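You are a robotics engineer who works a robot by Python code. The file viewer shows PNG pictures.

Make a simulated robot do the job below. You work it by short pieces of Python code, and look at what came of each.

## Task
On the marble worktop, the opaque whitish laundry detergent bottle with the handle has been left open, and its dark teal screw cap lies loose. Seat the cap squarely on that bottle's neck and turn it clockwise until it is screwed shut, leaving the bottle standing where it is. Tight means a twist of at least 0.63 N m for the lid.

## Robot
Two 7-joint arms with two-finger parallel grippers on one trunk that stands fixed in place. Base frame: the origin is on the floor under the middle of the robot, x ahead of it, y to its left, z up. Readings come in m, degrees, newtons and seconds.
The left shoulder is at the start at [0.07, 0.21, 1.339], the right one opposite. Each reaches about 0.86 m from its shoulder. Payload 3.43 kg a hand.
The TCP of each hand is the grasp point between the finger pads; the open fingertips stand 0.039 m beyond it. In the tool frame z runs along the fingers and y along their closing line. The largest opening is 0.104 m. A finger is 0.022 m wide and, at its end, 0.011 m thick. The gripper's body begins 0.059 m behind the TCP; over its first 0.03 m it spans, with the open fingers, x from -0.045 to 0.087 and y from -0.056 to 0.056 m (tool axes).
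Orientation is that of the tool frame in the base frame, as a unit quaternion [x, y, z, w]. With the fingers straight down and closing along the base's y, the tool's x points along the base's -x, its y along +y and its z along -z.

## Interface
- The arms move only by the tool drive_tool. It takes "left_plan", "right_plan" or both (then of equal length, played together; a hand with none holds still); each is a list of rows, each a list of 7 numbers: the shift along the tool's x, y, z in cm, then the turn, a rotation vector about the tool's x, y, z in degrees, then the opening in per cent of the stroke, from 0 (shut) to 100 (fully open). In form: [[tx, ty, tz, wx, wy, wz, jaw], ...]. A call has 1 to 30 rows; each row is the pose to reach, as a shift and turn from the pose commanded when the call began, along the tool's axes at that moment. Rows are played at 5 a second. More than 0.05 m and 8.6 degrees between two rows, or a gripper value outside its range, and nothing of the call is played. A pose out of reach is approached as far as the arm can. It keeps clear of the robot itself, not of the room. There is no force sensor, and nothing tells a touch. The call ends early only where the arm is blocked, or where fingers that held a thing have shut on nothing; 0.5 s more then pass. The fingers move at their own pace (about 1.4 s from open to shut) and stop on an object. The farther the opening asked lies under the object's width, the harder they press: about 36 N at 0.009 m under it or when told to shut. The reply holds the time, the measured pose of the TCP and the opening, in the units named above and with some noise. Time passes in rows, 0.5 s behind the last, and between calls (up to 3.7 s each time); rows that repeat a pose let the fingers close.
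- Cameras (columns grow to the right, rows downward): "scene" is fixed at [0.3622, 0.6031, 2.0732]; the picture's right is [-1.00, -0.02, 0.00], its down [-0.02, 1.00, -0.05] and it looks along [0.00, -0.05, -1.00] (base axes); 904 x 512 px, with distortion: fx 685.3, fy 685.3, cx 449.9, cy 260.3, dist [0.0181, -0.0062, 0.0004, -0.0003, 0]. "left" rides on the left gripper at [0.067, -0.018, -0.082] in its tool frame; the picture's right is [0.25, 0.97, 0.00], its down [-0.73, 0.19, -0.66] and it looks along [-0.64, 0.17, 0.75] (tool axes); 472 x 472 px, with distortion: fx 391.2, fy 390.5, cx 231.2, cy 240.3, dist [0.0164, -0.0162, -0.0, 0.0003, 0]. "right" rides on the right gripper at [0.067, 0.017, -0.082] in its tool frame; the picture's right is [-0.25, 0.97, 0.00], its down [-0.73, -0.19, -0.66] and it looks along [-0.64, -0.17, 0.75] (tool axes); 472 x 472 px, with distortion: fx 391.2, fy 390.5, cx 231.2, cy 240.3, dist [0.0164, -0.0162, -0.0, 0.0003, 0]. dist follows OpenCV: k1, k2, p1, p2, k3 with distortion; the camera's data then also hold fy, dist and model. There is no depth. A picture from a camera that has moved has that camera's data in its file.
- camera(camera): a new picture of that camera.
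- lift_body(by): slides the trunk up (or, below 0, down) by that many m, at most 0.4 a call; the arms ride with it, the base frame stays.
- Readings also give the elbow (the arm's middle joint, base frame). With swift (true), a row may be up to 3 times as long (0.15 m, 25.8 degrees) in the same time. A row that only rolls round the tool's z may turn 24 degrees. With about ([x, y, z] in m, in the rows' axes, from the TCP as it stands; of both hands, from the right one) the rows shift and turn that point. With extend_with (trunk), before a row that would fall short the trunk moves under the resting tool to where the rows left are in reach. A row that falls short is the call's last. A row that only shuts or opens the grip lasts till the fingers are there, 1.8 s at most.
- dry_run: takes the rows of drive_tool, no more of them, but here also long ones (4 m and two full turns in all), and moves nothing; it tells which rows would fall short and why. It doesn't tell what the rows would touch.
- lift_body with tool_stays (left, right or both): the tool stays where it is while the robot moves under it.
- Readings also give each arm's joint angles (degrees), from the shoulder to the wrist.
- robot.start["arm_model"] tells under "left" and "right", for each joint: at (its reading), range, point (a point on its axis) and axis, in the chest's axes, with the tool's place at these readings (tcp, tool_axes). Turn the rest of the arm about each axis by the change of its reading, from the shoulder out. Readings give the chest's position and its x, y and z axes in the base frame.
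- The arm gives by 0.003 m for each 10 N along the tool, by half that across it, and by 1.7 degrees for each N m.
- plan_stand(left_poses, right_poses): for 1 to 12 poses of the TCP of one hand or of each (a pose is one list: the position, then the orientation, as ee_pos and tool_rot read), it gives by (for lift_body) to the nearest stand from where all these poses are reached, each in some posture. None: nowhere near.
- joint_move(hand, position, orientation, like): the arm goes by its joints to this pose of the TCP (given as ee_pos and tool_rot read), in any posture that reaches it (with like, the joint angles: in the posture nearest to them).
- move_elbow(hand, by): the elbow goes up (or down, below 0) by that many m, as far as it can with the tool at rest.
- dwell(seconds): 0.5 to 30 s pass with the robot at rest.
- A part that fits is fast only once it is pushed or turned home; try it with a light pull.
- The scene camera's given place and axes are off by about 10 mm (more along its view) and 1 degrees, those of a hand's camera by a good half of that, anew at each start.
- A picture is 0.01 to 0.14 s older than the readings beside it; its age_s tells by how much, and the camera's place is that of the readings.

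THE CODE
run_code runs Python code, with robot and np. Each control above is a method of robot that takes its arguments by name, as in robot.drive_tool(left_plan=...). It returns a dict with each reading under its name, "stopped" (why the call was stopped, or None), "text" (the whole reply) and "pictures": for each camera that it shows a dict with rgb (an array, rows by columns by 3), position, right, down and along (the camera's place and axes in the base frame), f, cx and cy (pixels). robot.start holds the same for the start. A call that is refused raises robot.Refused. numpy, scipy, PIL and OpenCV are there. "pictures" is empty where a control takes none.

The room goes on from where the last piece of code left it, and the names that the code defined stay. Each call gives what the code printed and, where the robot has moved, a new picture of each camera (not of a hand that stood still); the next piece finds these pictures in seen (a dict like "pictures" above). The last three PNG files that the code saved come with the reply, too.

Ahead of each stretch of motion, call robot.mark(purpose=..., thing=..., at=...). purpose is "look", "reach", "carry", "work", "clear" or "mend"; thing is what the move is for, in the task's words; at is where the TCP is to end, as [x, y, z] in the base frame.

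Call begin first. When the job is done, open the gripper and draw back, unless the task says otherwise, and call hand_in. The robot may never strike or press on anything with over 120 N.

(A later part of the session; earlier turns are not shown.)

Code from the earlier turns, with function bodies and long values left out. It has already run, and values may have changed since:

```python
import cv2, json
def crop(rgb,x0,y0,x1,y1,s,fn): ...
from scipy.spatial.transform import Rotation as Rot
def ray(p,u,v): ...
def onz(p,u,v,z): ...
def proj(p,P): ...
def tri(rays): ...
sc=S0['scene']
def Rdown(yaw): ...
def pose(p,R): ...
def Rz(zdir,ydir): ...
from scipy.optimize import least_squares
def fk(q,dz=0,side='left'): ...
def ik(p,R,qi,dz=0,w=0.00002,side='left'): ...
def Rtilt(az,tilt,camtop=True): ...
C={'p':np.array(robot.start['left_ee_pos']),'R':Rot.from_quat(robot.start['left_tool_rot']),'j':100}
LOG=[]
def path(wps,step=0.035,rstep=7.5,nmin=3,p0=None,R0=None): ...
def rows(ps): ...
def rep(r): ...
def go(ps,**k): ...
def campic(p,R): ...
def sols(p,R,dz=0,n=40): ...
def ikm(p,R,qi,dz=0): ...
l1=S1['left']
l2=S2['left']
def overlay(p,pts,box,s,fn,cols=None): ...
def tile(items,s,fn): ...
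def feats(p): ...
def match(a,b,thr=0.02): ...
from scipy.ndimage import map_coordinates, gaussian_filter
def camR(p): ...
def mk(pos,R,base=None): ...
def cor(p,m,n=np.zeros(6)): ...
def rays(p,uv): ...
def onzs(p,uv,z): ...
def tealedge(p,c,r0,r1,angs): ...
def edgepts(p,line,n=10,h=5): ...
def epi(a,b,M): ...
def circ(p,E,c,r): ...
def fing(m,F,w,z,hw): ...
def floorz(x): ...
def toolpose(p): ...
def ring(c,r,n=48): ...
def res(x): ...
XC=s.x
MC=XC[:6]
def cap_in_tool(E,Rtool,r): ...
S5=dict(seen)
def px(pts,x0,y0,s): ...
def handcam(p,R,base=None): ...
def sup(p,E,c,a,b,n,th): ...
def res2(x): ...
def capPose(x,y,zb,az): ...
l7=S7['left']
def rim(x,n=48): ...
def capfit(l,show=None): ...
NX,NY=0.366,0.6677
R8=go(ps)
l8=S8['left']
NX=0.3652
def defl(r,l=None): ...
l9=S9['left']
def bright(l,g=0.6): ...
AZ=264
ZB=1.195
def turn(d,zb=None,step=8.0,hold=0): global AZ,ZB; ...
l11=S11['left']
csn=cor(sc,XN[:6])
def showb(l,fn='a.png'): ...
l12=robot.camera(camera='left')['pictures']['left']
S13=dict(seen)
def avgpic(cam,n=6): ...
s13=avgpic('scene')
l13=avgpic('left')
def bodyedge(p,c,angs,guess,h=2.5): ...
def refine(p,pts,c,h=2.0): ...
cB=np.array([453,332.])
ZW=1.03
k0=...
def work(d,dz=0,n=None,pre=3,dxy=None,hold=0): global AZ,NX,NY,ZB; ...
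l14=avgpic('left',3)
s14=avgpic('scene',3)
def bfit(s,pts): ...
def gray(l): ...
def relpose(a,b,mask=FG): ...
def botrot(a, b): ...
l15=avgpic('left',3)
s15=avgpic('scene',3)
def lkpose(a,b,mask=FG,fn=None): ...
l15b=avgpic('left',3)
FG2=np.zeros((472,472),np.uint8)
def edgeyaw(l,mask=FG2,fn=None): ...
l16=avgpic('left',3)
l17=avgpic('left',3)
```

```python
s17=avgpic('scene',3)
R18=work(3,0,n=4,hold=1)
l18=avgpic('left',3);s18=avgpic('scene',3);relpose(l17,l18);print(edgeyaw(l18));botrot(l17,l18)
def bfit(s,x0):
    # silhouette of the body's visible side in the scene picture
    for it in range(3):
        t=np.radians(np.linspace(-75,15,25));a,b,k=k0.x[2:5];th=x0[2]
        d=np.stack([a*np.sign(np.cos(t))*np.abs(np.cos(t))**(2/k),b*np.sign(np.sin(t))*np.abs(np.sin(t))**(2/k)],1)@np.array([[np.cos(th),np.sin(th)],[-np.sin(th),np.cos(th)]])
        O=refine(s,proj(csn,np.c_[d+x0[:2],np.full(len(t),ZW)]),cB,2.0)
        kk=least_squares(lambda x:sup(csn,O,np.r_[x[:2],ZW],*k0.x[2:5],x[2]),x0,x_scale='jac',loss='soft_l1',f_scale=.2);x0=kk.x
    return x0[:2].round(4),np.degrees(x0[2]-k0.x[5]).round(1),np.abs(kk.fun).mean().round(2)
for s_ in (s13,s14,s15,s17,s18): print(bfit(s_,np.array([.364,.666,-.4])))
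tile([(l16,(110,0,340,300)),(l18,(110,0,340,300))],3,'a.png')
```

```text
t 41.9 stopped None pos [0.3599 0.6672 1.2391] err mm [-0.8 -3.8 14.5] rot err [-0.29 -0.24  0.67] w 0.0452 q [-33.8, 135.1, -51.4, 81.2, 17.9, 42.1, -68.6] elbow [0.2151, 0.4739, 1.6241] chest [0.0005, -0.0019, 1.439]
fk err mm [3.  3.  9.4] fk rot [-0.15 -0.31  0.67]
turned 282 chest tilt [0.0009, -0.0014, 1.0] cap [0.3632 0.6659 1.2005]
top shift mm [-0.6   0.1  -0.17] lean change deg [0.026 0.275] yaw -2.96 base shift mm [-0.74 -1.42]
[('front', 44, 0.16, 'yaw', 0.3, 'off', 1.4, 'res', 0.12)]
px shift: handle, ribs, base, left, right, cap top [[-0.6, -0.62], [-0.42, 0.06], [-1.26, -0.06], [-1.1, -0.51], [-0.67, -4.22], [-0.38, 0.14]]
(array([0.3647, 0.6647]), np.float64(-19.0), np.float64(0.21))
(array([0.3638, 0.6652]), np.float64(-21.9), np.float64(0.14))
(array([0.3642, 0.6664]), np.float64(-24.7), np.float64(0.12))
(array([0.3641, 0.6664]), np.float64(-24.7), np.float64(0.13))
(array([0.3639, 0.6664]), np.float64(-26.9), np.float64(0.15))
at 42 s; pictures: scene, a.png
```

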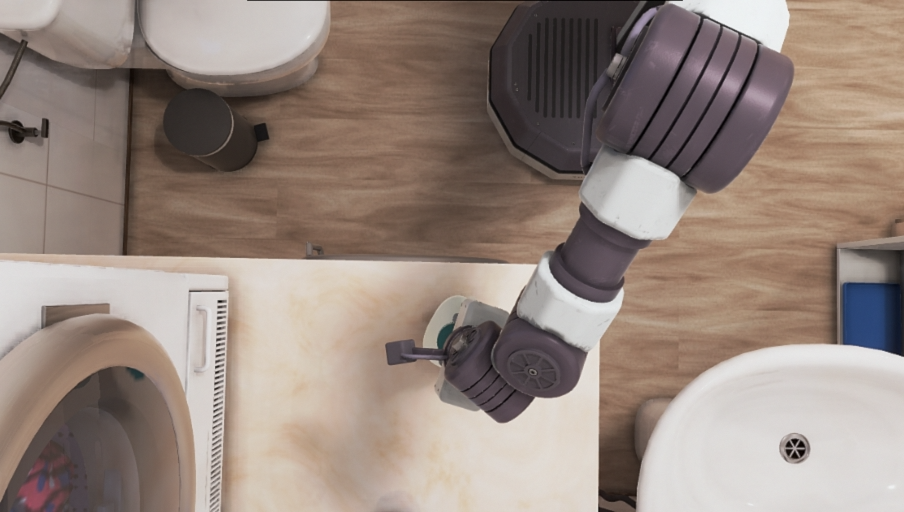

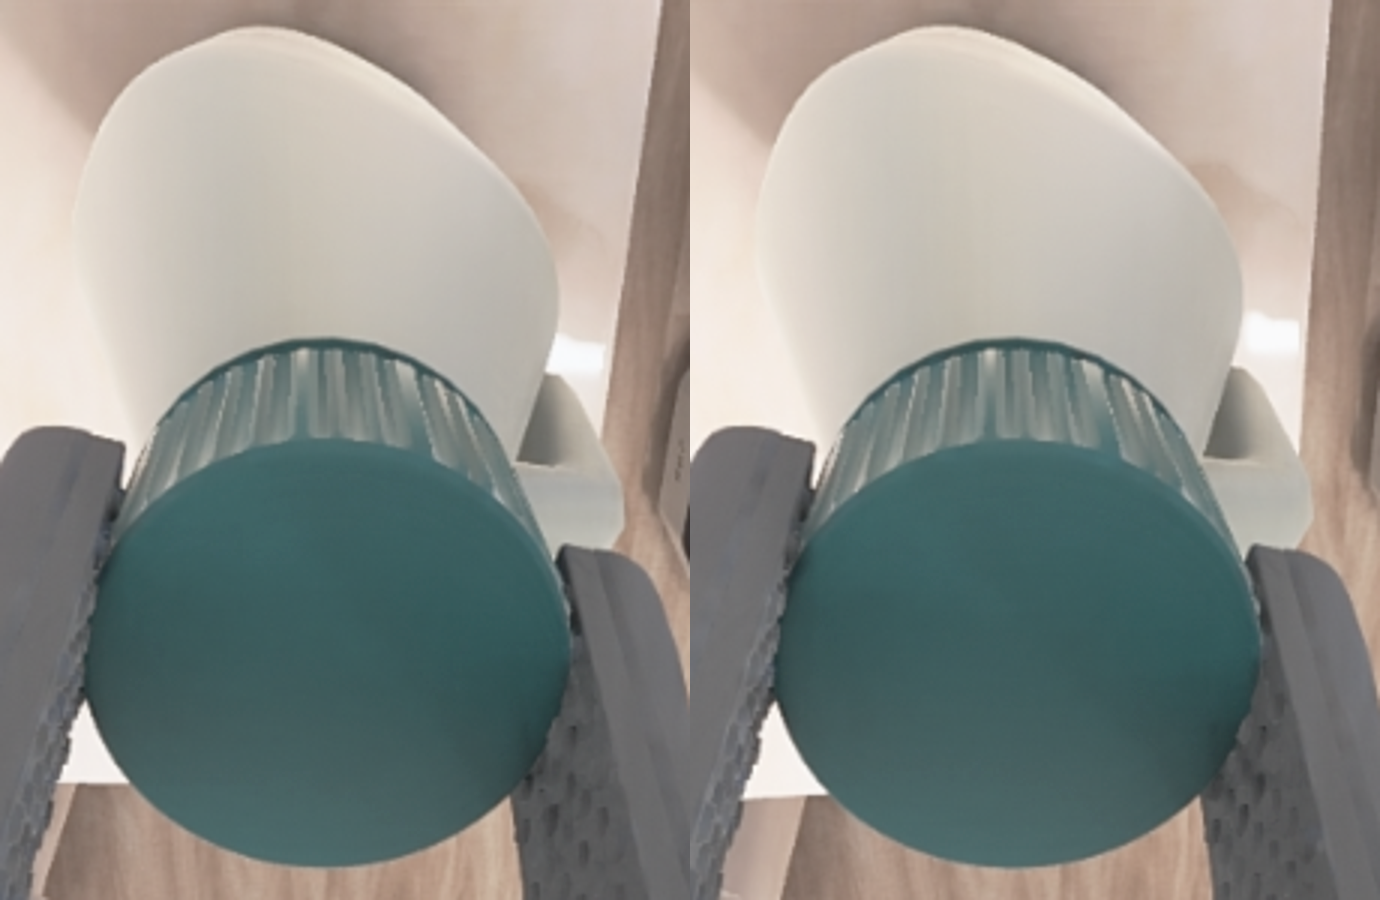

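```python
R19=robot.dwell(seconds=0.5);rep(R19);defl(R19);print(R19['chest axes'])
l19=avgpic('left',3);s19=avgpic('scene',3);relpose(l18,l19);print(edgeyaw(l19));botrot(l18,l19);print(bfit(s19,np.array([.364,.666,-.45])))
for n_,l in (('l9',l9),('l11',l11),('l12',l12),('l13',l13),('l14',l14),('l15',l15),('l16',l16),('l17',l17),('l18',l18),('l19',l19)):
    print(n_,end=' ');botrot(l8,l)
```

```text
t 42.4 stopped None pos [0.3599 0.6672 1.2391] err mm [-0.8 -3.8 14.5] rot err [-0.28 -0.24  0.55] w 0.0452 q [-33.8, 135.1, -51.4, 81.1, 17.9, 42.2, -68.6] elbow [0.2151, 0.4739, 1.6241] chest [0.0005, -0.0019, 1.439]
fk err mm [3.1 3.3 9.7] fk rot [-0.13 -0.29  0.65]
[[1.0, 0.0, -0.001], [0.0, 1.0, 0.0014], [0.001, -0.0014, 1.0]]
top shift mm [-0.33  0.09  0.16] lean change deg [0.067 0.027] yaw -0.41 base shift mm [-0.71 -0.06]
[('front', 46, 0.16, 'yaw', -0.01, 'off', 1.2, 'res', 0.1)]
px shift: handle, ribs, base, left, right, cap top [[0.06, -0.21], [-0.1, -0.05], [0.02, -0.42], [-0.33, -0.27], [-0.08, -1.07], [0.81, -0.07]]
(array([0.3638, 0.6664]), np.float64(-27.0), np.float64(0.15))
l9 px shift: handle, ribs, base, left, right, cap top [[0.11, 0.65], [-0.21, 2.99], [-1.63, -2.22], [-4.14, 2.14], [1.08, 1.69], [-0.05, 0.06]]
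l11 px shift: handle, ribs, base, left, right, cap top [[-0.75, -0.71], [0.12, 3.04], [-1.33, -3.0], [0.11, 7.1], [2.49, -17.81], [-0.07, 0.2]]
l12 px shift: handle, ribs, base, left, right, cap top [[-2.94, 3.14], [-0.52, 3.45], [-6.56, -0.13], [-5.9, 2.02], [3.58, -3.53], [4.12, -4.79]]
l13 px shift: handle, ribs, base, left, right, cap top [[-3.84, -4.93], [-0.65, -3.17], [-6.48, -3.0], [1.01, -0.82], [-1.54, -8.26], [0.25, 0.47]]
l14 px shift: handle, ribs, base, left, right, cap top [[-3.82, -4.87], [-0.85, -2.92], [-5.87, -3.0], [2.68, -1.13], [-1.47, -11.07], [0.22, 0.53]]
l15 px shift: handle, ribs, base, left, right, cap top [[-3.76, -4.79], [-0.96, -2.93], [-4.93, -3.0], [2.2, 0.79], [-3.88, 9.27], [-0.07, 0.55]]
l16 px shift: handle, ribs, base, left, right, cap top [[-4.01, -4.84], [-1.18, -2.91], [-6.66, -3.0], [2.13, -1.66], [-2.35, -13.71], [-0.19, 0.58]]
l17 px shift: handle, ribs, base, left, right, cap top [[-4.66, -6.01], [-1.66, -3.03], [3.69, -0.75], [1.33, -2.32], [-5.14, 8.45], [-0.33, 0.56]]
l18 px shift: handle, ribs, base, left, right, cap top [[-5.23, -6.57], [-2.05, -2.92], [3.23, -0.76], [0.11, -1.19], [-6.57, 10.9], [-0.21, 0.69]]
l19 px shift: handle, ribs, base, left, right, cap top [[-5.35, -6.71], [-2.18, -2.97], [2.63, -1.15], [-0.1, -1.47], [-6.74, 10.56], [-0.27, 0.66]]
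at 42 s; pictures: scene
```

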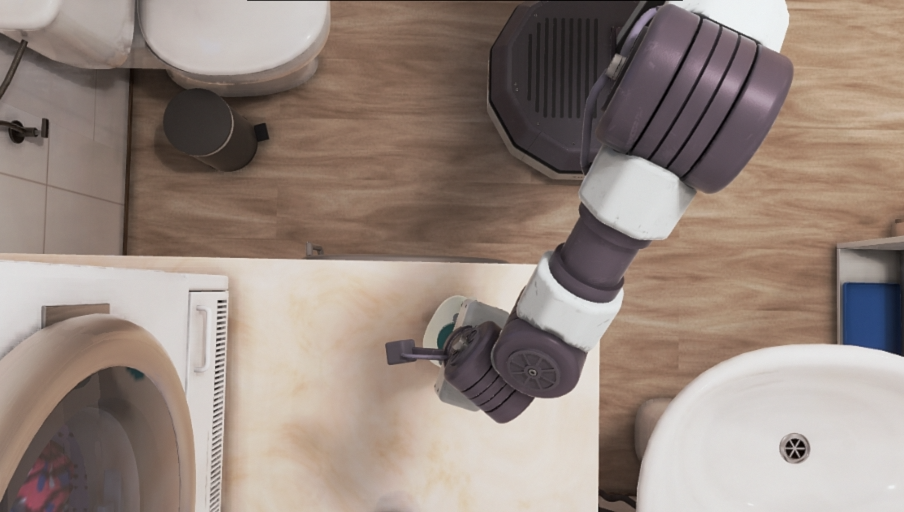

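```python
x1,y1,z1=0.3642,0.6676,1.1995
ps=[(*capPose(NX+(x1-NX)*i/3,NY+(y1-NY)*i/3,ZB+(z1-ZB)*i/3,AZ+0.6*i/3),0) for i in (1,2,3)]
ps+=[(*capPose(x1,y1,z1,AZ+a),0) for a in (4,10,17,24,29,31)]
robot.mark(purpose='mend',thing='laundry detergent bottle',at=[float(x) for x in ps[-1][0]])
R20=go(ps);AZ+=31;NX,NY,ZB=x1,y1,z1;defl(R20);print(R20['chest axes'])
l20=avgpic('left',3);botrot(l19,l20)
tile([(l19,(110,0,340,300)),(l20,(110,0,340,300))],3,'a.png')
```

```text
t 44.7 stopped None pos [0.3604 0.6641 1.2381] err mm [-0.5 -2.9  0. ] rot err [-0.03  0.22  0.25] w 0.0452 q [-28.9, 136.9, -48.5, 88.6, 5.8, 34.9, -44.3] elbow [0.2045, 0.4694, 1.6424] chest [0.0046, 0.0036, 1.4394]
fk err mm [-0.5 -1.1 -0.9] fk rot [ 0.03 -0.09  0.27]
[[1.0, 0.0, -0.0032], [0.0, 1.0, -0.0027], [0.0032, 0.0027, 1.0]]
px shift: handle, ribs, base, left, right, cap top [[0.68, -0.13], [0.36, -0.19], [0.98, -1.43], [1.0, -4.56], [0.73, -2.62], [-0.08, -0.04]]
at 45 s; pictures: scene, right, left, a.png
```

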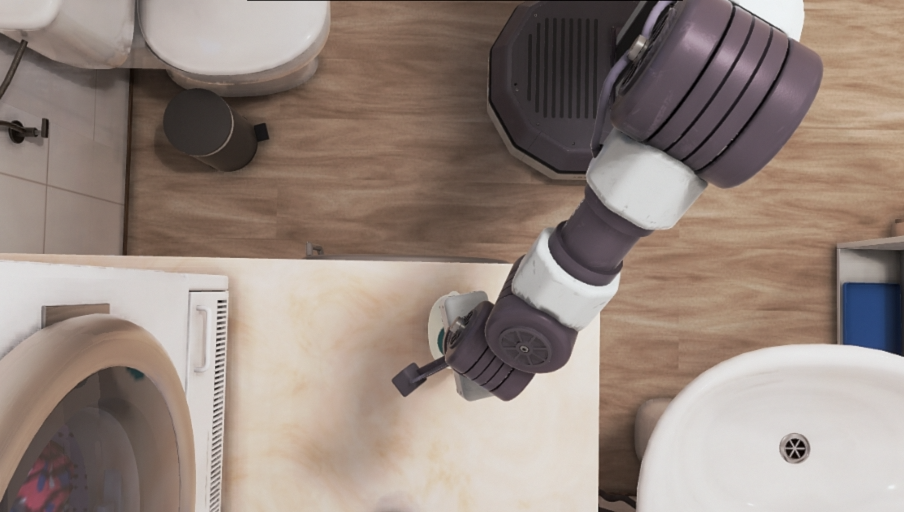

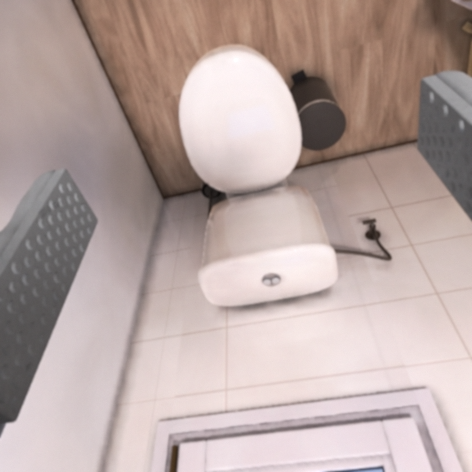

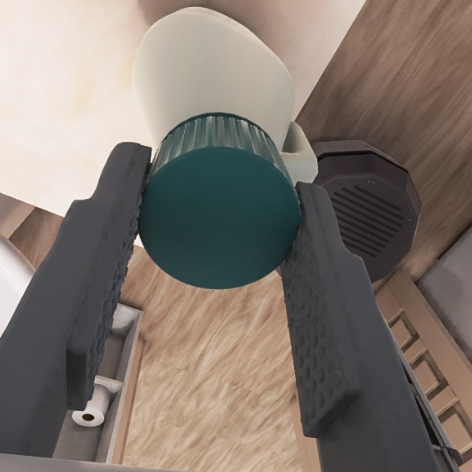

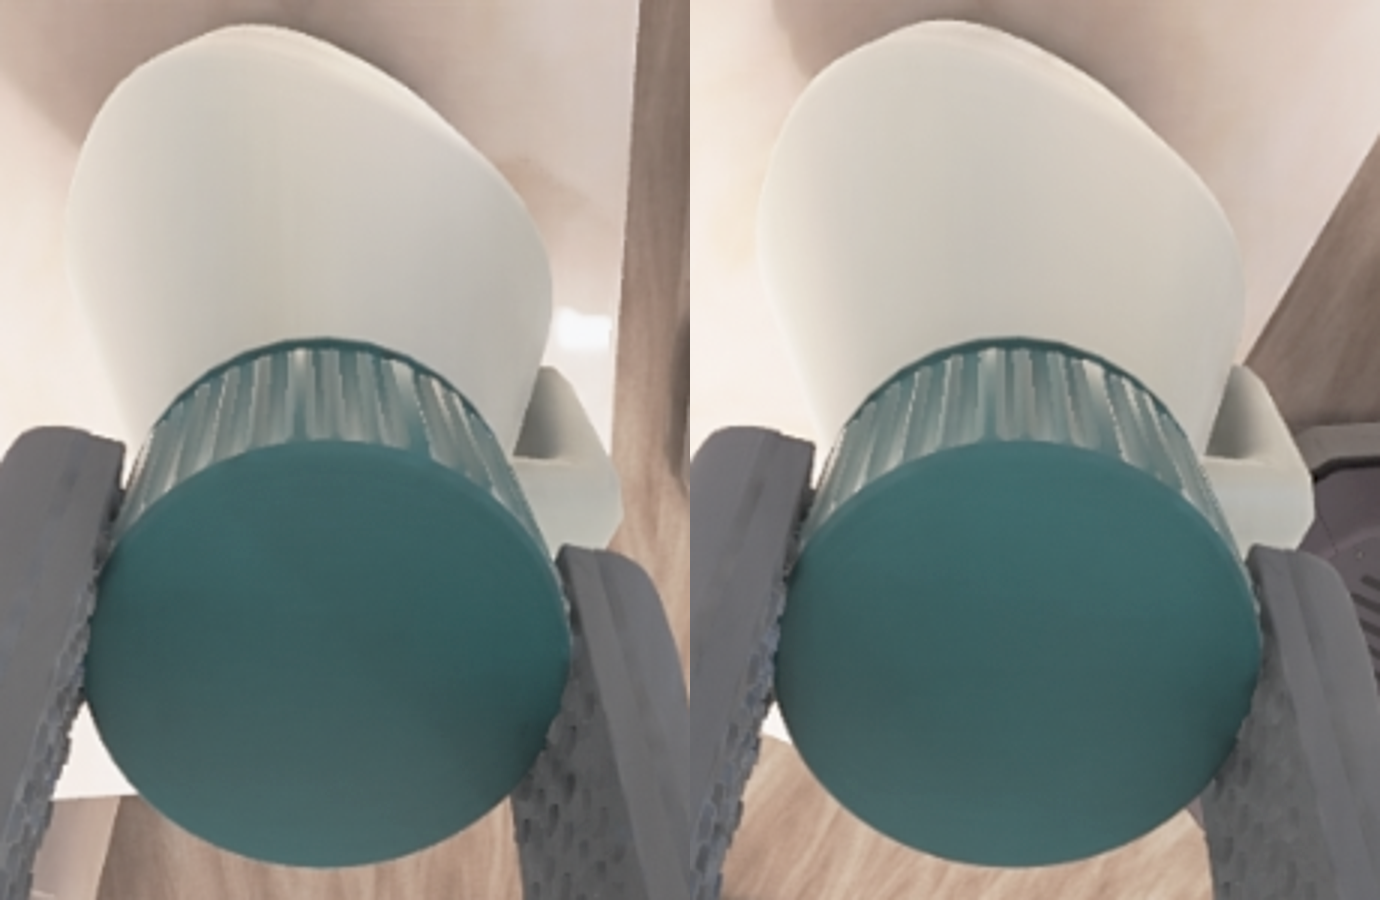

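```python
s20=avgpic('scene',3);print(bfit(s20,np.array([.364,.666,.05])))
def target(r):
    dfl=(r['left_ee_pos'][2]-C['p'][2])*1000;d=(1.1995-ZB)*1000
    print('press mm',round(d,1),'read',round(dfl,1),'target tilt',round(.0032-1.556e-4*d,4),round(.0027-2.81e-4*d,4),'is',r['chest axes'][2][:2])
R21=work(0,0.021,dxy=(-0.03*.021,0.17*.021),pre=5);target(R21)
l21=avgpic('left',3);relpose(l20,l21);botrot(l20,l21)
```

```text
(array([0.3633, 0.6655]), np.float64(-0.0), np.float64(0.14))
t 45.9 stopped None pos [0.3596 0.665  1.2388] err mm [-0.7 -5.6 21.7] rot err [ 0.13 -0.22  0.26] w 0.0446 q [-30.2, 135.6, -47.4, 86.4, 5.8, 35.5, -44.4] elbow [0.2082, 0.475, 1.6363] chest [-0.0013, -0.0044, 1.4401]
fk err mm [ 4.7  1.7 14.3] fk rot [-0.05 -0.28  0.13]
turned 251 chest tilt [-0.0005, -0.0032, 1.0] cap [0.363  0.6657 1.2002]
press mm 21.0 read 21.7 target tilt -0.0001 -0.0032 is [-0.0005, -0.0032]
top shift mm [ 0.49 -0.45  0.25] lean change deg [-0.23  -0.133] yaw 0.2 base shift mm [1.76 0.29]
px shift: handle, ribs, base, left, right, cap top [[-0.38, 0.64], [0.04, 0.15], [-0.44, 1.38], [-0.24, 0.75], [-0.31, 1.03], [-0.07, 0.14]]
at 46 s; pictures: scene, right
```

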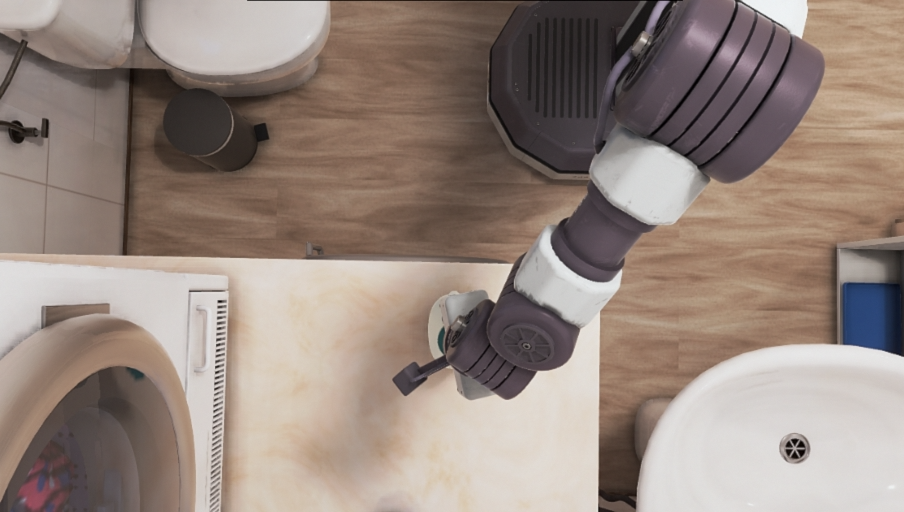

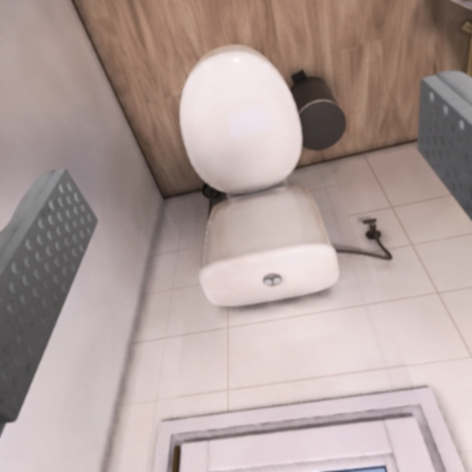

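```python
R22=work(3,0.006,dxy=(-0.0012-0.0005,0.001),pre=2,n=4,hold=2);target(R22)
l22=avgpic('left',3);s22=avgpic('scene',3);relpose(l21,l22);botrot(l21,l22);print(bfit(s22,np.array([.364,.666,.0])))
```

```text
t 47.6 stopped None pos [0.3594 0.6652 1.2385] err mm [ 0.8 -6.5 27.4] rot err [ 0.6  -0.97  0.97] w 0.0453 q [-30.1, 135.2, -47.8, 86.2, 6.7, 35.1, -46.5] elbow [0.2066, 0.4776, 1.6354] chest [-0.001, -0.0071, 1.4389]
fk err mm [ 6.7  2.4 19.2] fk rot [ 0.26 -0.95  0.97]
turned 254 chest tilt [-0.001, -0.0047, 1.0] cap [0.3633 0.6661 1.2   ]
press mm 27.0 read 27.4 target tilt -0.001 -0.0049 is [-0.001, -0.0047]
top shift mm [ 0.29  0.35 -0.41] lean change deg [-0.79 -0.52] yaw -2.2 base shift mm [4.66 3.22]
px shift: handle, ribs, base, left, right, cap top [[0.89, 0.59], [-0.14, 1.32], [3.63, -6.18], [0.99, 5.85], [1.87, 3.26], [0.02, 1.18]]
(array([0.3631, 0.6654]), np.float64(0.2), np.float64(0.13))
at 48 s; pictures: scene
```

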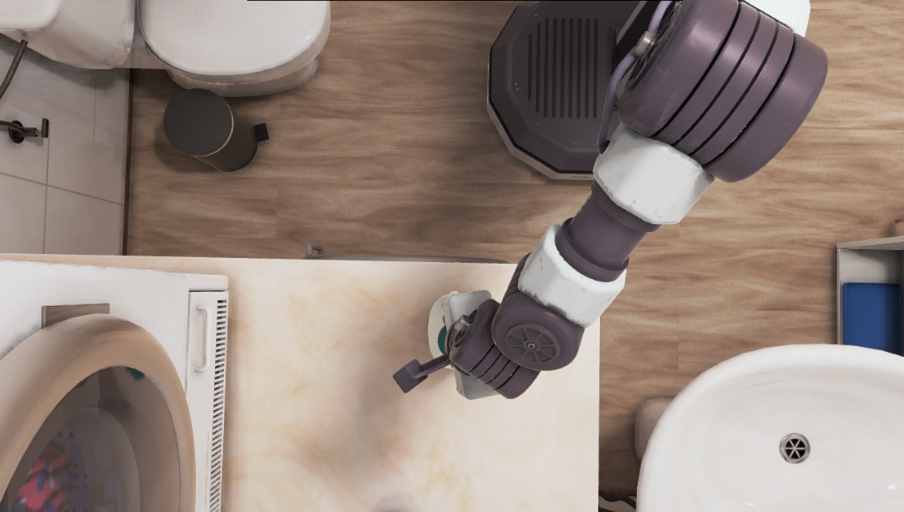

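```python
R23=work(3,0,n=3,hold=2);target(R23)
l23=avgpic('left',3);s23=avgpic('scene',3);relpose(l22,l23);botrot(l22,l23);print(bfit(s23,np.array([.364,.666,.0])))
tile([(l21,(110,0,340,300)),(l23,(110,0,340,300))],3,'a.png')
```

```text
t 48.9 stopped None pos [0.3576 0.6639 1.2385] err mm [-0.9 -8.  27.4] rot err [ 0.7  -0.85  0.87] w 0.0453 q [-30.5, 135.2, -48.1, 85.7, 7.6, 35.8, -49.1] elbow [0.2088, 0.474, 1.6355] chest [-0.001, -0.007, 1.4388]
fk err mm [ 6.5  2.6 19.3] fk rot [ 0.33 -0.73  0.92]
turned 257 chest tilt [-0.001, -0.0047, 1.0] cap [0.3615 0.6647 1.2   ]
press mm 27.0 read 27.4 target tilt -0.001 -0.0049 is [-0.001, -0.0047]
top shift mm [-0.83  0.62 -0.43] lean change deg [ 0.243 -0.131] yaw -2.97 base shift mm [-2.17  1.34]
px shift: handle, ribs, base, left, right, cap top [[1.13, -1.97], [-0.03, -0.05], [1.49, -0.54], [0.51, -0.06], [1.16, 2.97], [-0.0, 0.11]]
(array([0.3625, 0.6658]), np.float64(-0.6), np.float64(0.11))
at 49 s; pictures: scene, left, a.png
```

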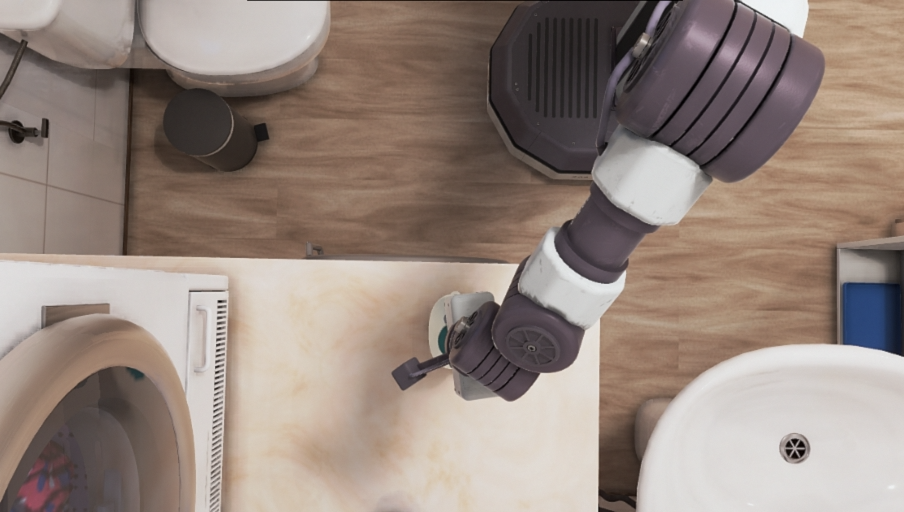

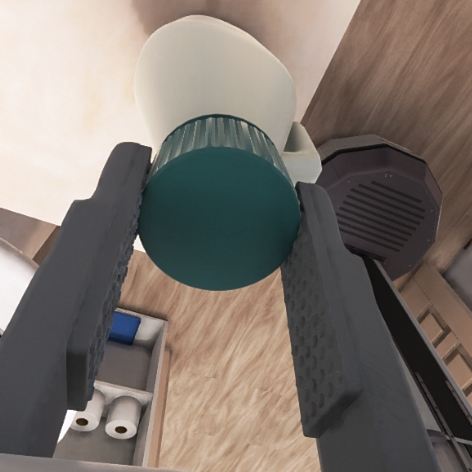

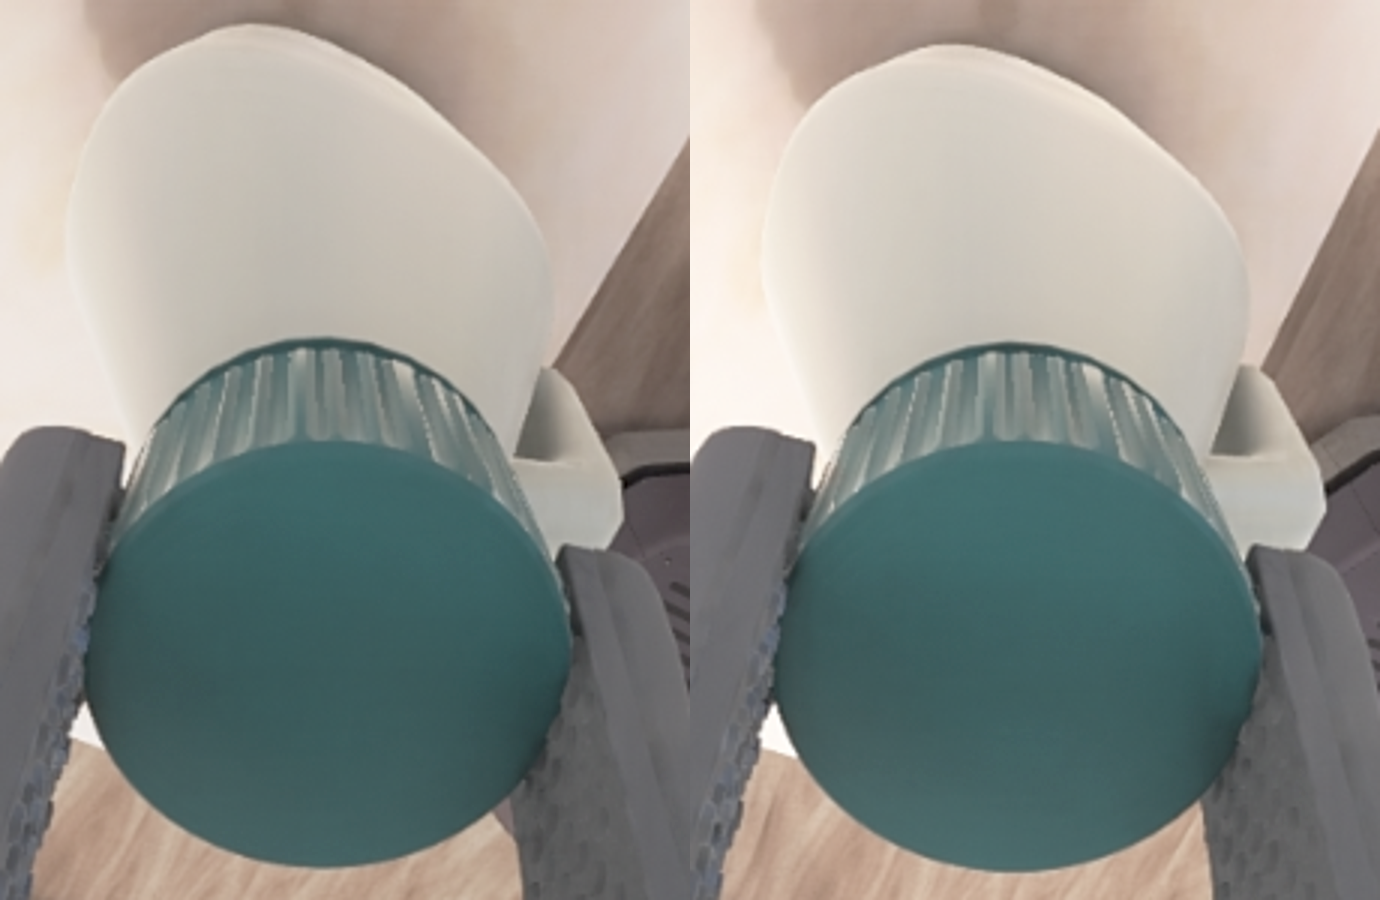

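```python
R24=work(6,0,dxy=(-0.0006,-0.0002),pre=1,n=4,hold=2);target(R24)
l24=avgpic('left',3);s24=avgpic('scene',3);relpose(l23,l24);botrot(l23,l24);print(bfit(s24,np.array([.364,.666,-.03])))
tile([(l23,(110,0,340,300)),(l24,(110,0,340,300))],3,'a.png')
```

```text
t 50.3 stopped None pos [0.3587 0.6651 1.238 ] err mm [ 0.8 -6.9 26.9] rot err [ 0.42 -1.09  1.1 ] w 0.0453 q [-30.8, 134.8, -48.9, 84.7, 9.8, 37.0, -54.1] elbow [0.2062, 0.4787, 1.6314] chest [-0.0007, -0.0063, 1.4396]
fk err mm [ 6.8  3.4 19.5] fk rot [ 0.19 -1.06  1.06]
turned 263 chest tilt [-0.0012, -0.0043, 1.0] cap [0.3628 0.6654 1.1995]
press mm 27.0 read 26.9 target tilt -0.001 -0.0049 is [-0.0012, -0.0043]
top shift mm [-0.87  0.75 -0.16] lean change deg [-0.26   0.141] yaw -5.86 base shift mm [ 0.57 -0.04]
px shift: handle, ribs, base, left, right, cap top [[0.27, -3.34], [-0.69, 0.04], [-0.62, 2.16], [-1.41, 3.42], [-0.87, 1.1], [-0.01, -0.04]]
(array([0.362 , 0.6667]), np.float64(-3.7), np.float64(0.11))
at 50 s; pictures: scene, left, a.png
```

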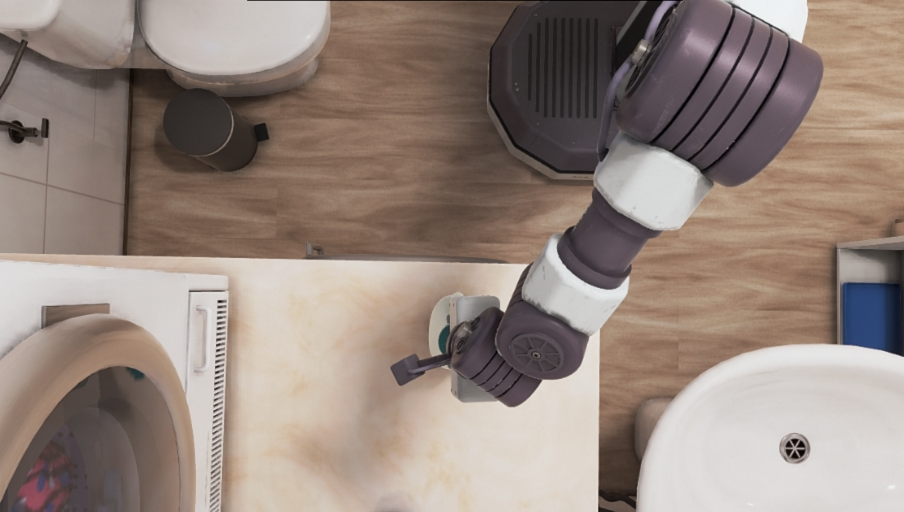

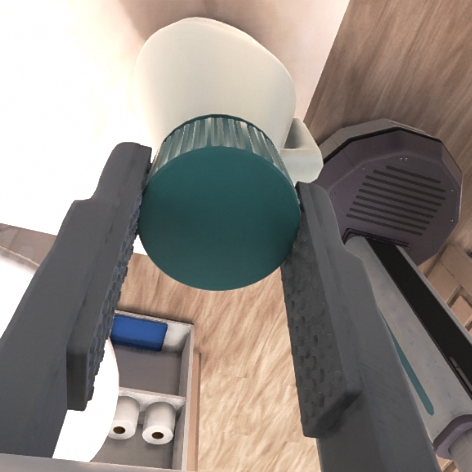

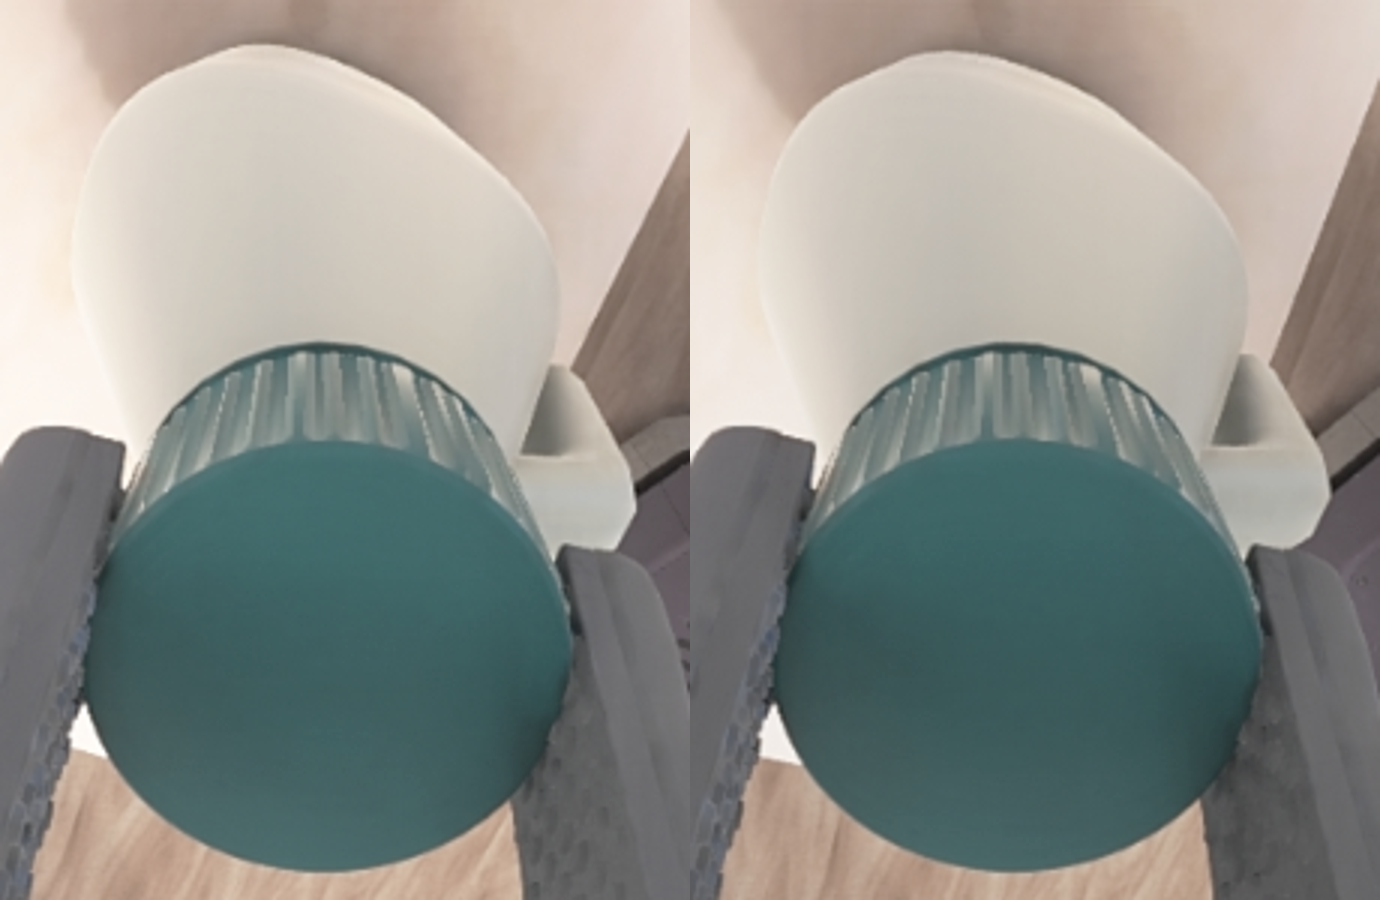

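```python
q=np.array(R22['left_joint angles']);p,R,pts=fk(q,.1)
J=np.zeros((6,7))
for i in range(7):
    d=np.zeros(7);d[i]=0.01;p2,R2_,_=fk(q+d,.1);J[:3,i]=(p2-p)/np.radians(.01);J[3:,i]=(R2_*R.inv()).as_rotvec()/np.radians(.01)
for i in range(7): print(i+1,(J[:,i]*J[2,i]).round(4))
print(R24['text'])
for r in (R8,R20,R21,R22,R24): print(r['right_ee_pos'],r['right_tool_rot'],r['chest position'],r['chest axes'][2])
```

```text
1 [ 0.0593 -0.      0.084  -0.0001 -0.2899  0.    ]
2 [ 0.0916  0.0125  0.1581  0.344  -0.0001 -0.1994]
3 [ 0.0174 -0.0102  0.0017 -0.0145 -0.0287 -0.025 ]
4 [ 0.0444  0.0865  0.0591  0.2135 -0.1159  0.0092]
5 [ 0.0059 -0.0038  0.0009 -0.0099 -0.0199 -0.0198]
6 [ 0.0025  0.004   0.0006  0.0199 -0.0129  0.003 ]
7 [ 0. -0.  0. -0. -0.  0.]
t: 50.3
left_ee_pos: [0.3587, 0.6651, 1.238]
left_tool_rot: [0.996, 0.018, 0.088, -0.005]
left_gripper_width: 0.0453
left_joint angles: [-30.8, 134.8, -48.9, 84.7, 9.8, 37.0, -54.1]
left_elbow: [0.2062, 0.4787, 1.6314]
right_ee_pos: [0.4429, -0.0012, 1.4937]
right_tool_rot: [0.0, 1.0, 0.002, -0.001]
right_gripper_width: 0.1039
right_joint angles: [157.8, -3.5, -134.0, 89.3, -38.7, 68.1, -172.0]
right_elbow: [0.2242, -0.1654, 1.7587]
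left joints allow a turn about the tool's z of: [150.0, -270.0]
trunk travel left (down, up): [-0.934, 0.006]
chest position: [-0.0007, -0.0063, 1.4396]
chest axes: [[1.0, 0.0001, 0.0012], [-0.0001, 1.0, 0.0043], [-0.0012, -0.0043, 1.0]]
[0.4464, 0.0067, 1.4933] [0.0, 1.0, -0.001, -0.001] [0.0052, 0.0055, 1.4402] [0.0032, 0.0027, 1.0]
[0.4461, 0.0083, 1.4937] [0.0, 1.0, -0.001, -0.001] [0.0046, 0.0036, 1.4394] [0.0032, 0.0027, 1.0]
[0.4434, 0.0008, 1.4934] [0.0, 1.0, 0.001, -0.001] [-0.0013, -0.0044, 1.4401] [-0.0005, -0.0032, 1.0]
[0.4431, -0.0014, 1.4933] [0.0, 1.0, 0.002, -0.001] [-0.001, -0.0071, 1.4389] [-0.001, -0.0047, 1.0]
[0.4429, -0.0012, 1.4937] [0.0, 1.0, 0.002, -0.001] [-0.0007, -0.0063, 1.4396] [-0.0012, -0.0043, 1.0]
at 50 s; pictures: none, as the robot has not moved
```

```python
R25=work(8,0.007,dxy=(-0.002,0.0008),pre=2,n=5,hold=2);target(R25)
l25=avgpic('left',3);s25=avgpic('scene',3);relpose(l24,l25);botrot(l24,l25);print(bfit(s25,np.array([.362,.666,-.08])))
tile([(l24,(110,0,340,300)),(l25,(110,0,340,300))],3,'a.png')
```

```text
t 51.3 stopped stopped in row 3 (left hand): the arm was blocked; the commanded pose is now the measured one pos [0.3639 0.675  1.2389] err mm [ 7.9  1.7 34.8] rot err [-0.89 -0.7   9.  ] w 0.0453 q [-30.6, 135.2, -49.9, 83.6, 11.5, 39.2, -53.2] elbow [0.2081, 0.4768, 1.6328] chest [0.005, 0.0044, 1.4385]
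t: 51.3
left_ee_pos: [0.3639, 0.675, 1.2389]
left_tool_rot: [0.996, 0.018, 0.085, 0.006]
left_gripper_width: 0.0453
left_joint angles: [-30.6, 135.2, -49.9, 83.6, 11.5, 39.2, -53.2]
left_elbow: [0.2081, 0.4768, 1.6328]
right_ee_pos: [0.4485, 0.0111, 1.4938]
right_tool_rot: [0.0, 1.0, -0.002, -0.001]
right_gripper_width: 0.1039
right_joint angles: [158.0, -3.5, -133.8, 89.4, -38.7, 68.3, -171.9]
right_elbow: [0.2224, -0.1638, 1.7599]
left joints allow a turn about the tool's z of: [150.0, -270.0]
trunk travel left (down, up): [-0.935, 0.005]
chest position: [0.005, 0.0044, 1.4385]
chest axes: [[1.0, 0.0, -0.0033], [0.0, 1.0, -0.0027], [0.0033, 0.0027, 1.0]]
stopped in row 3 (left hand): the arm was blocked; the commanded pose is now the measured one
fk err mm [ 8.6  3.1 34.5] fk rot [-0.7  -0.87  8.89]
turned 271 chest tilt [0.0033, 0.0027, 1.0] cap [0.3678 0.6744 1.2004]
press mm 34.0 read 34.8 target tilt -0.0021 -0.0069 is [0.0033, 0.0027]
top shift mm [2.95 5.24 0.84] lean change deg [-0.041  0.721] yaw -0.25 base shift mm [3.18 1.25]
px shift: handle, ribs, base, left, right, cap top [[0.12, 1.75], [-0.12, 0.55], [-1.75, 3.99], [0.21, 4.17], [-0.0, 1.81], [-0.17, 0.44]]
(array([0.3631, 0.6671]), np.float64(-6.4), np.float64(0.16))
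at 52 s; pictures: scene, right, left, a.png
```

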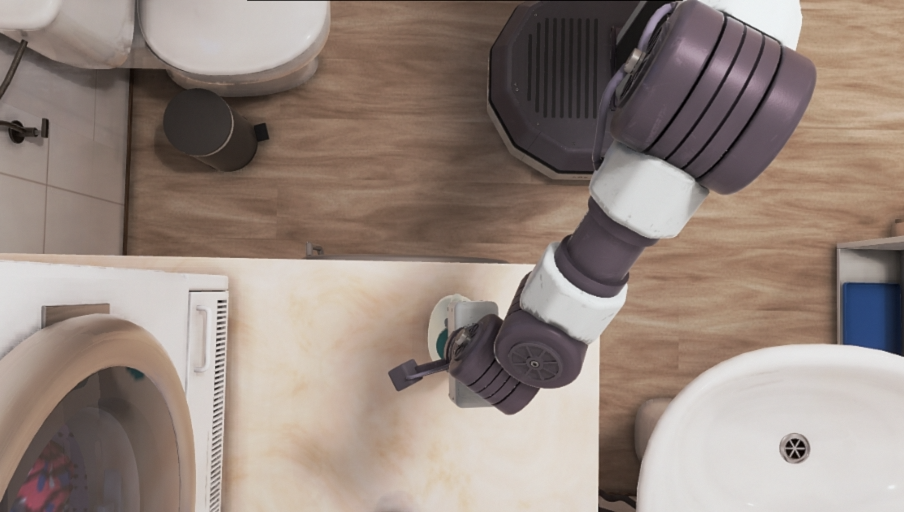

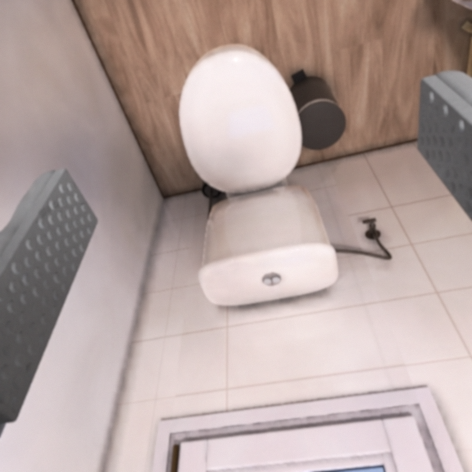

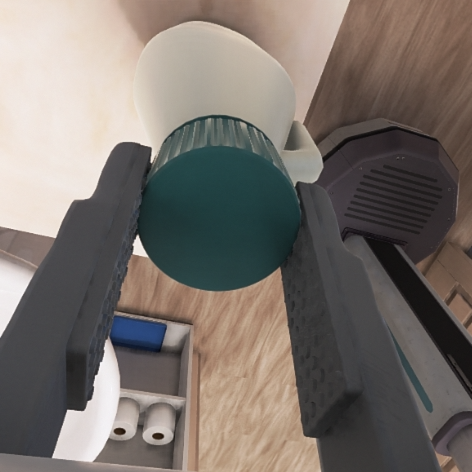

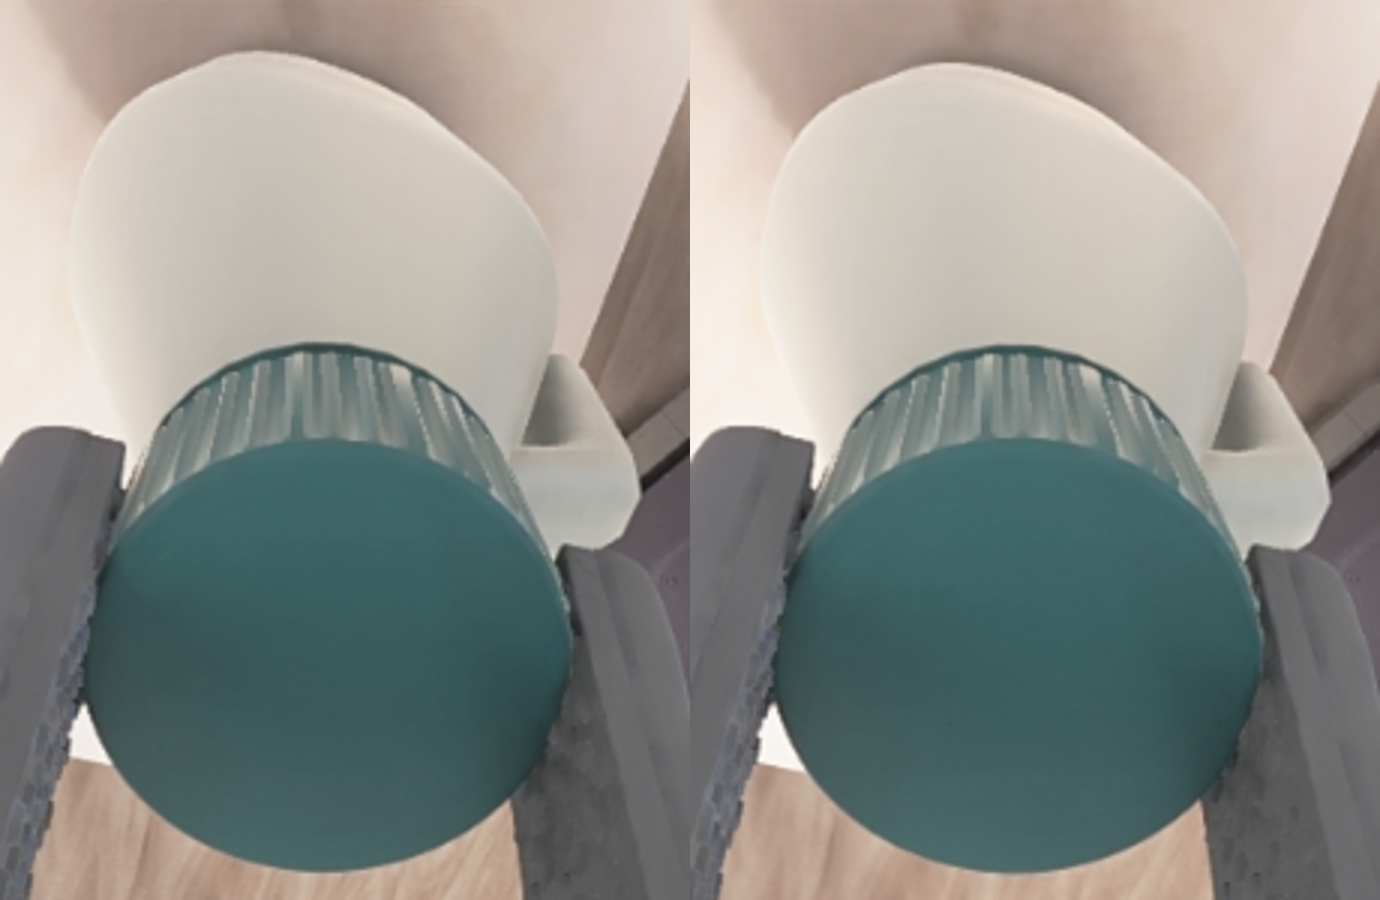

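```python
l26=avgpic('left',3);s26=avgpic('scene',4);print(l26['age_s'],l26['position'],l25['position'])
relpose(l24,l26);botrot(l24,l26);print(bfit(s26,np.array([.364,.669,-.08])),bfit(sc,np.array([.364,.667,0.0])))
def capxy(s,x0):
    for it in range(3):
        t=np.radians(np.linspace(-60,10,12));P_=np.c_[x0[0]+XC[9]*np.cos(t),x0[1]+XC[9]*np.sin(t),np.full(12,1.229)]
        Cc=refine(s,proj(csn,P_),proj(csn,[[*x0,1.229]])[0]);k=least_squares(lambda x:circ(csn,Cc,np.r_[x,1.229],XC[9]),x0,x_scale=1e-3,loss='soft_l1',f_scale=.2);x0=k.x
    return x0.round(4),np.abs(k.fun).mean().round(2)
for s_ in (s19,s24,s25,s26): print(capxy(s_,np.array([.364,.668])))
tile([(s24,(400,275,510,390)),(s26,(400,275,510,390))],6,'a.png')
for r in (R24,R25):
    p,R,_=fk(np.array(r['left_joint angles']),.1);Rr=Rot.from_quat(r['left_tool_rot'])
    print(p,np.degrees((R*Rtilt(1,9).inv()).as_rotvec()),np.degrees((Rr*Rtilt(1,9).inv()).as_rotvec()))
```

```text
0.127 [0.4111 0.6896 1.3307] [0.4111 0.6896 1.3307]
top shift mm [2.3  4.59 0.77] lean change deg [-0.112  0.611] yaw -0.24 base shift mm [2.92 1.21]
px shift: handle, ribs, base, left, right, cap top [[0.08, 1.76], [-0.12, 0.57], [-1.71, 4.0], [0.26, 3.83], [-0.01, 1.8], [-0.22, 0.45]]
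(array([0.363 , 0.6671]), np.float64(-6.4), np.float64(0.15)) (array([0.365 , 0.6669]), np.float64(-1.3), np.float64(0.12))
(array([0.3639, 0.6669]), np.float64(0.16))
(array([0.3622, 0.6663]), np.float64(0.21))
(array([0.3648, 0.6713]), np.float64(0.22))
(array([0.3648, 0.6713]), np.float64(0.22))
[0.36047505 0.66994717 1.23453763] [ 0.19054734 -1.05819525  1.06432441] [ 0.41891674 -1.0945465   1.10131811]
[0.36024653 0.67093875 1.24252925] [-0.63450885 -0.91252051  0.89206419] [-0.84083073 -0.76300874  1.00291217]
at 52 s; pictures: a.png
```

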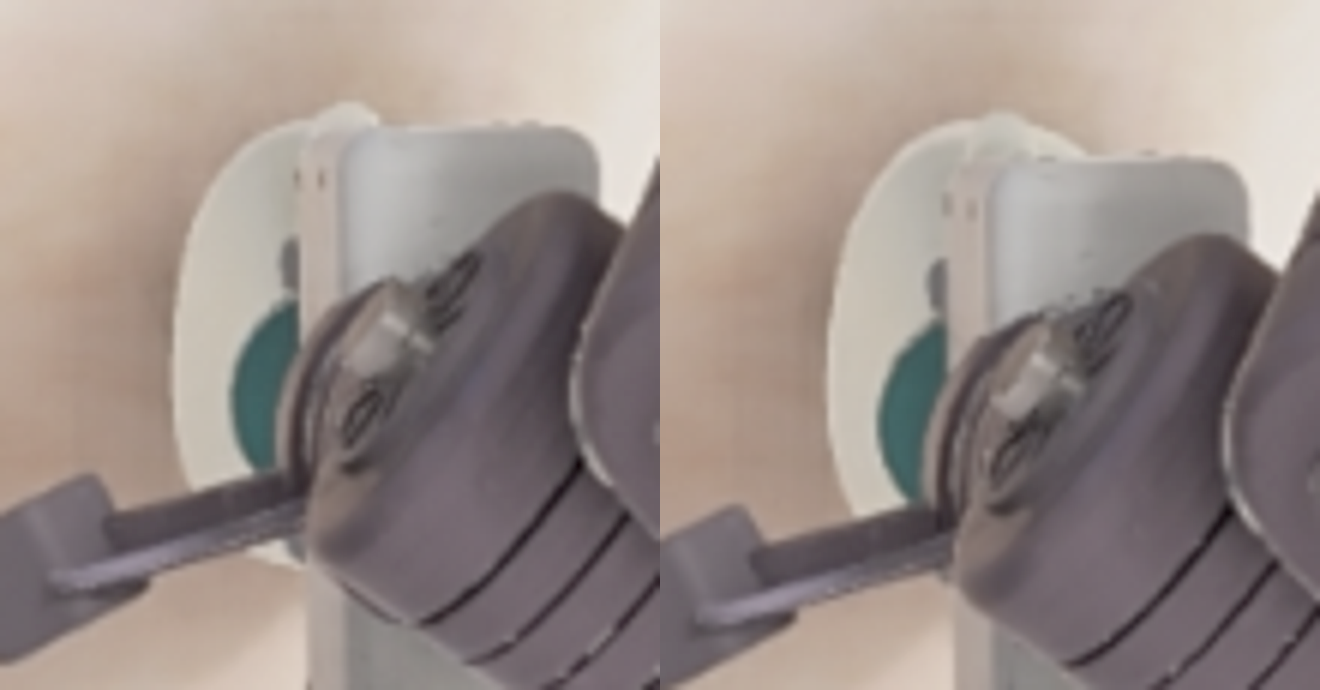

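```python
for l in (l20,l24,l26):
    p,R=toolpose(l);print(p.round(4),np.degrees((R*Rtilt(1 if l is not l20 else 13,9).inv()).as_rotvec()).round(2))
print(robot.camera(camera='left')['text'])
d=robot.dry_run(left_plan=[[0,0,0,0,0,0,0]]);print({k:v for k,v in d.items() if k!='pictures'})
print(robot.camera(camera='right')['pictures']['right']['position'],S5['right']['position'])
print(LOG[-2][0],NX,NY,ZB,AZ)
```

```text
[0.3599 0.6636 1.2388] [-0.04 -0.    0.24]
[0.3583 0.6646 1.2395] [ 0.47 -1.11  1.25]
[0.3605 0.6697 1.2381] [ 0.03 -1.28  1.08]
taken
{'stopped': None, 'text': 'every row is in reach', 'every row is in reach': ''}
[0.3785 0.0224 1.5765] [0.381  0.0258 1.5751]
{'p': array([0.35793606, 0.67204648, 1.21107373]), 'R': Rotation.from_matrix(array([[ 0.98753791,  0.01745241,  0.15641064],
                            [ 0.01723754, -0.9998477 ,  0.00273016],
                            [ 0.15643447,  0.        , -0.98768834]])), 'j': 0} 0.35927000000000003 0.67277 1.1655000000000002 -7
at 52 s; pictures: scene
```

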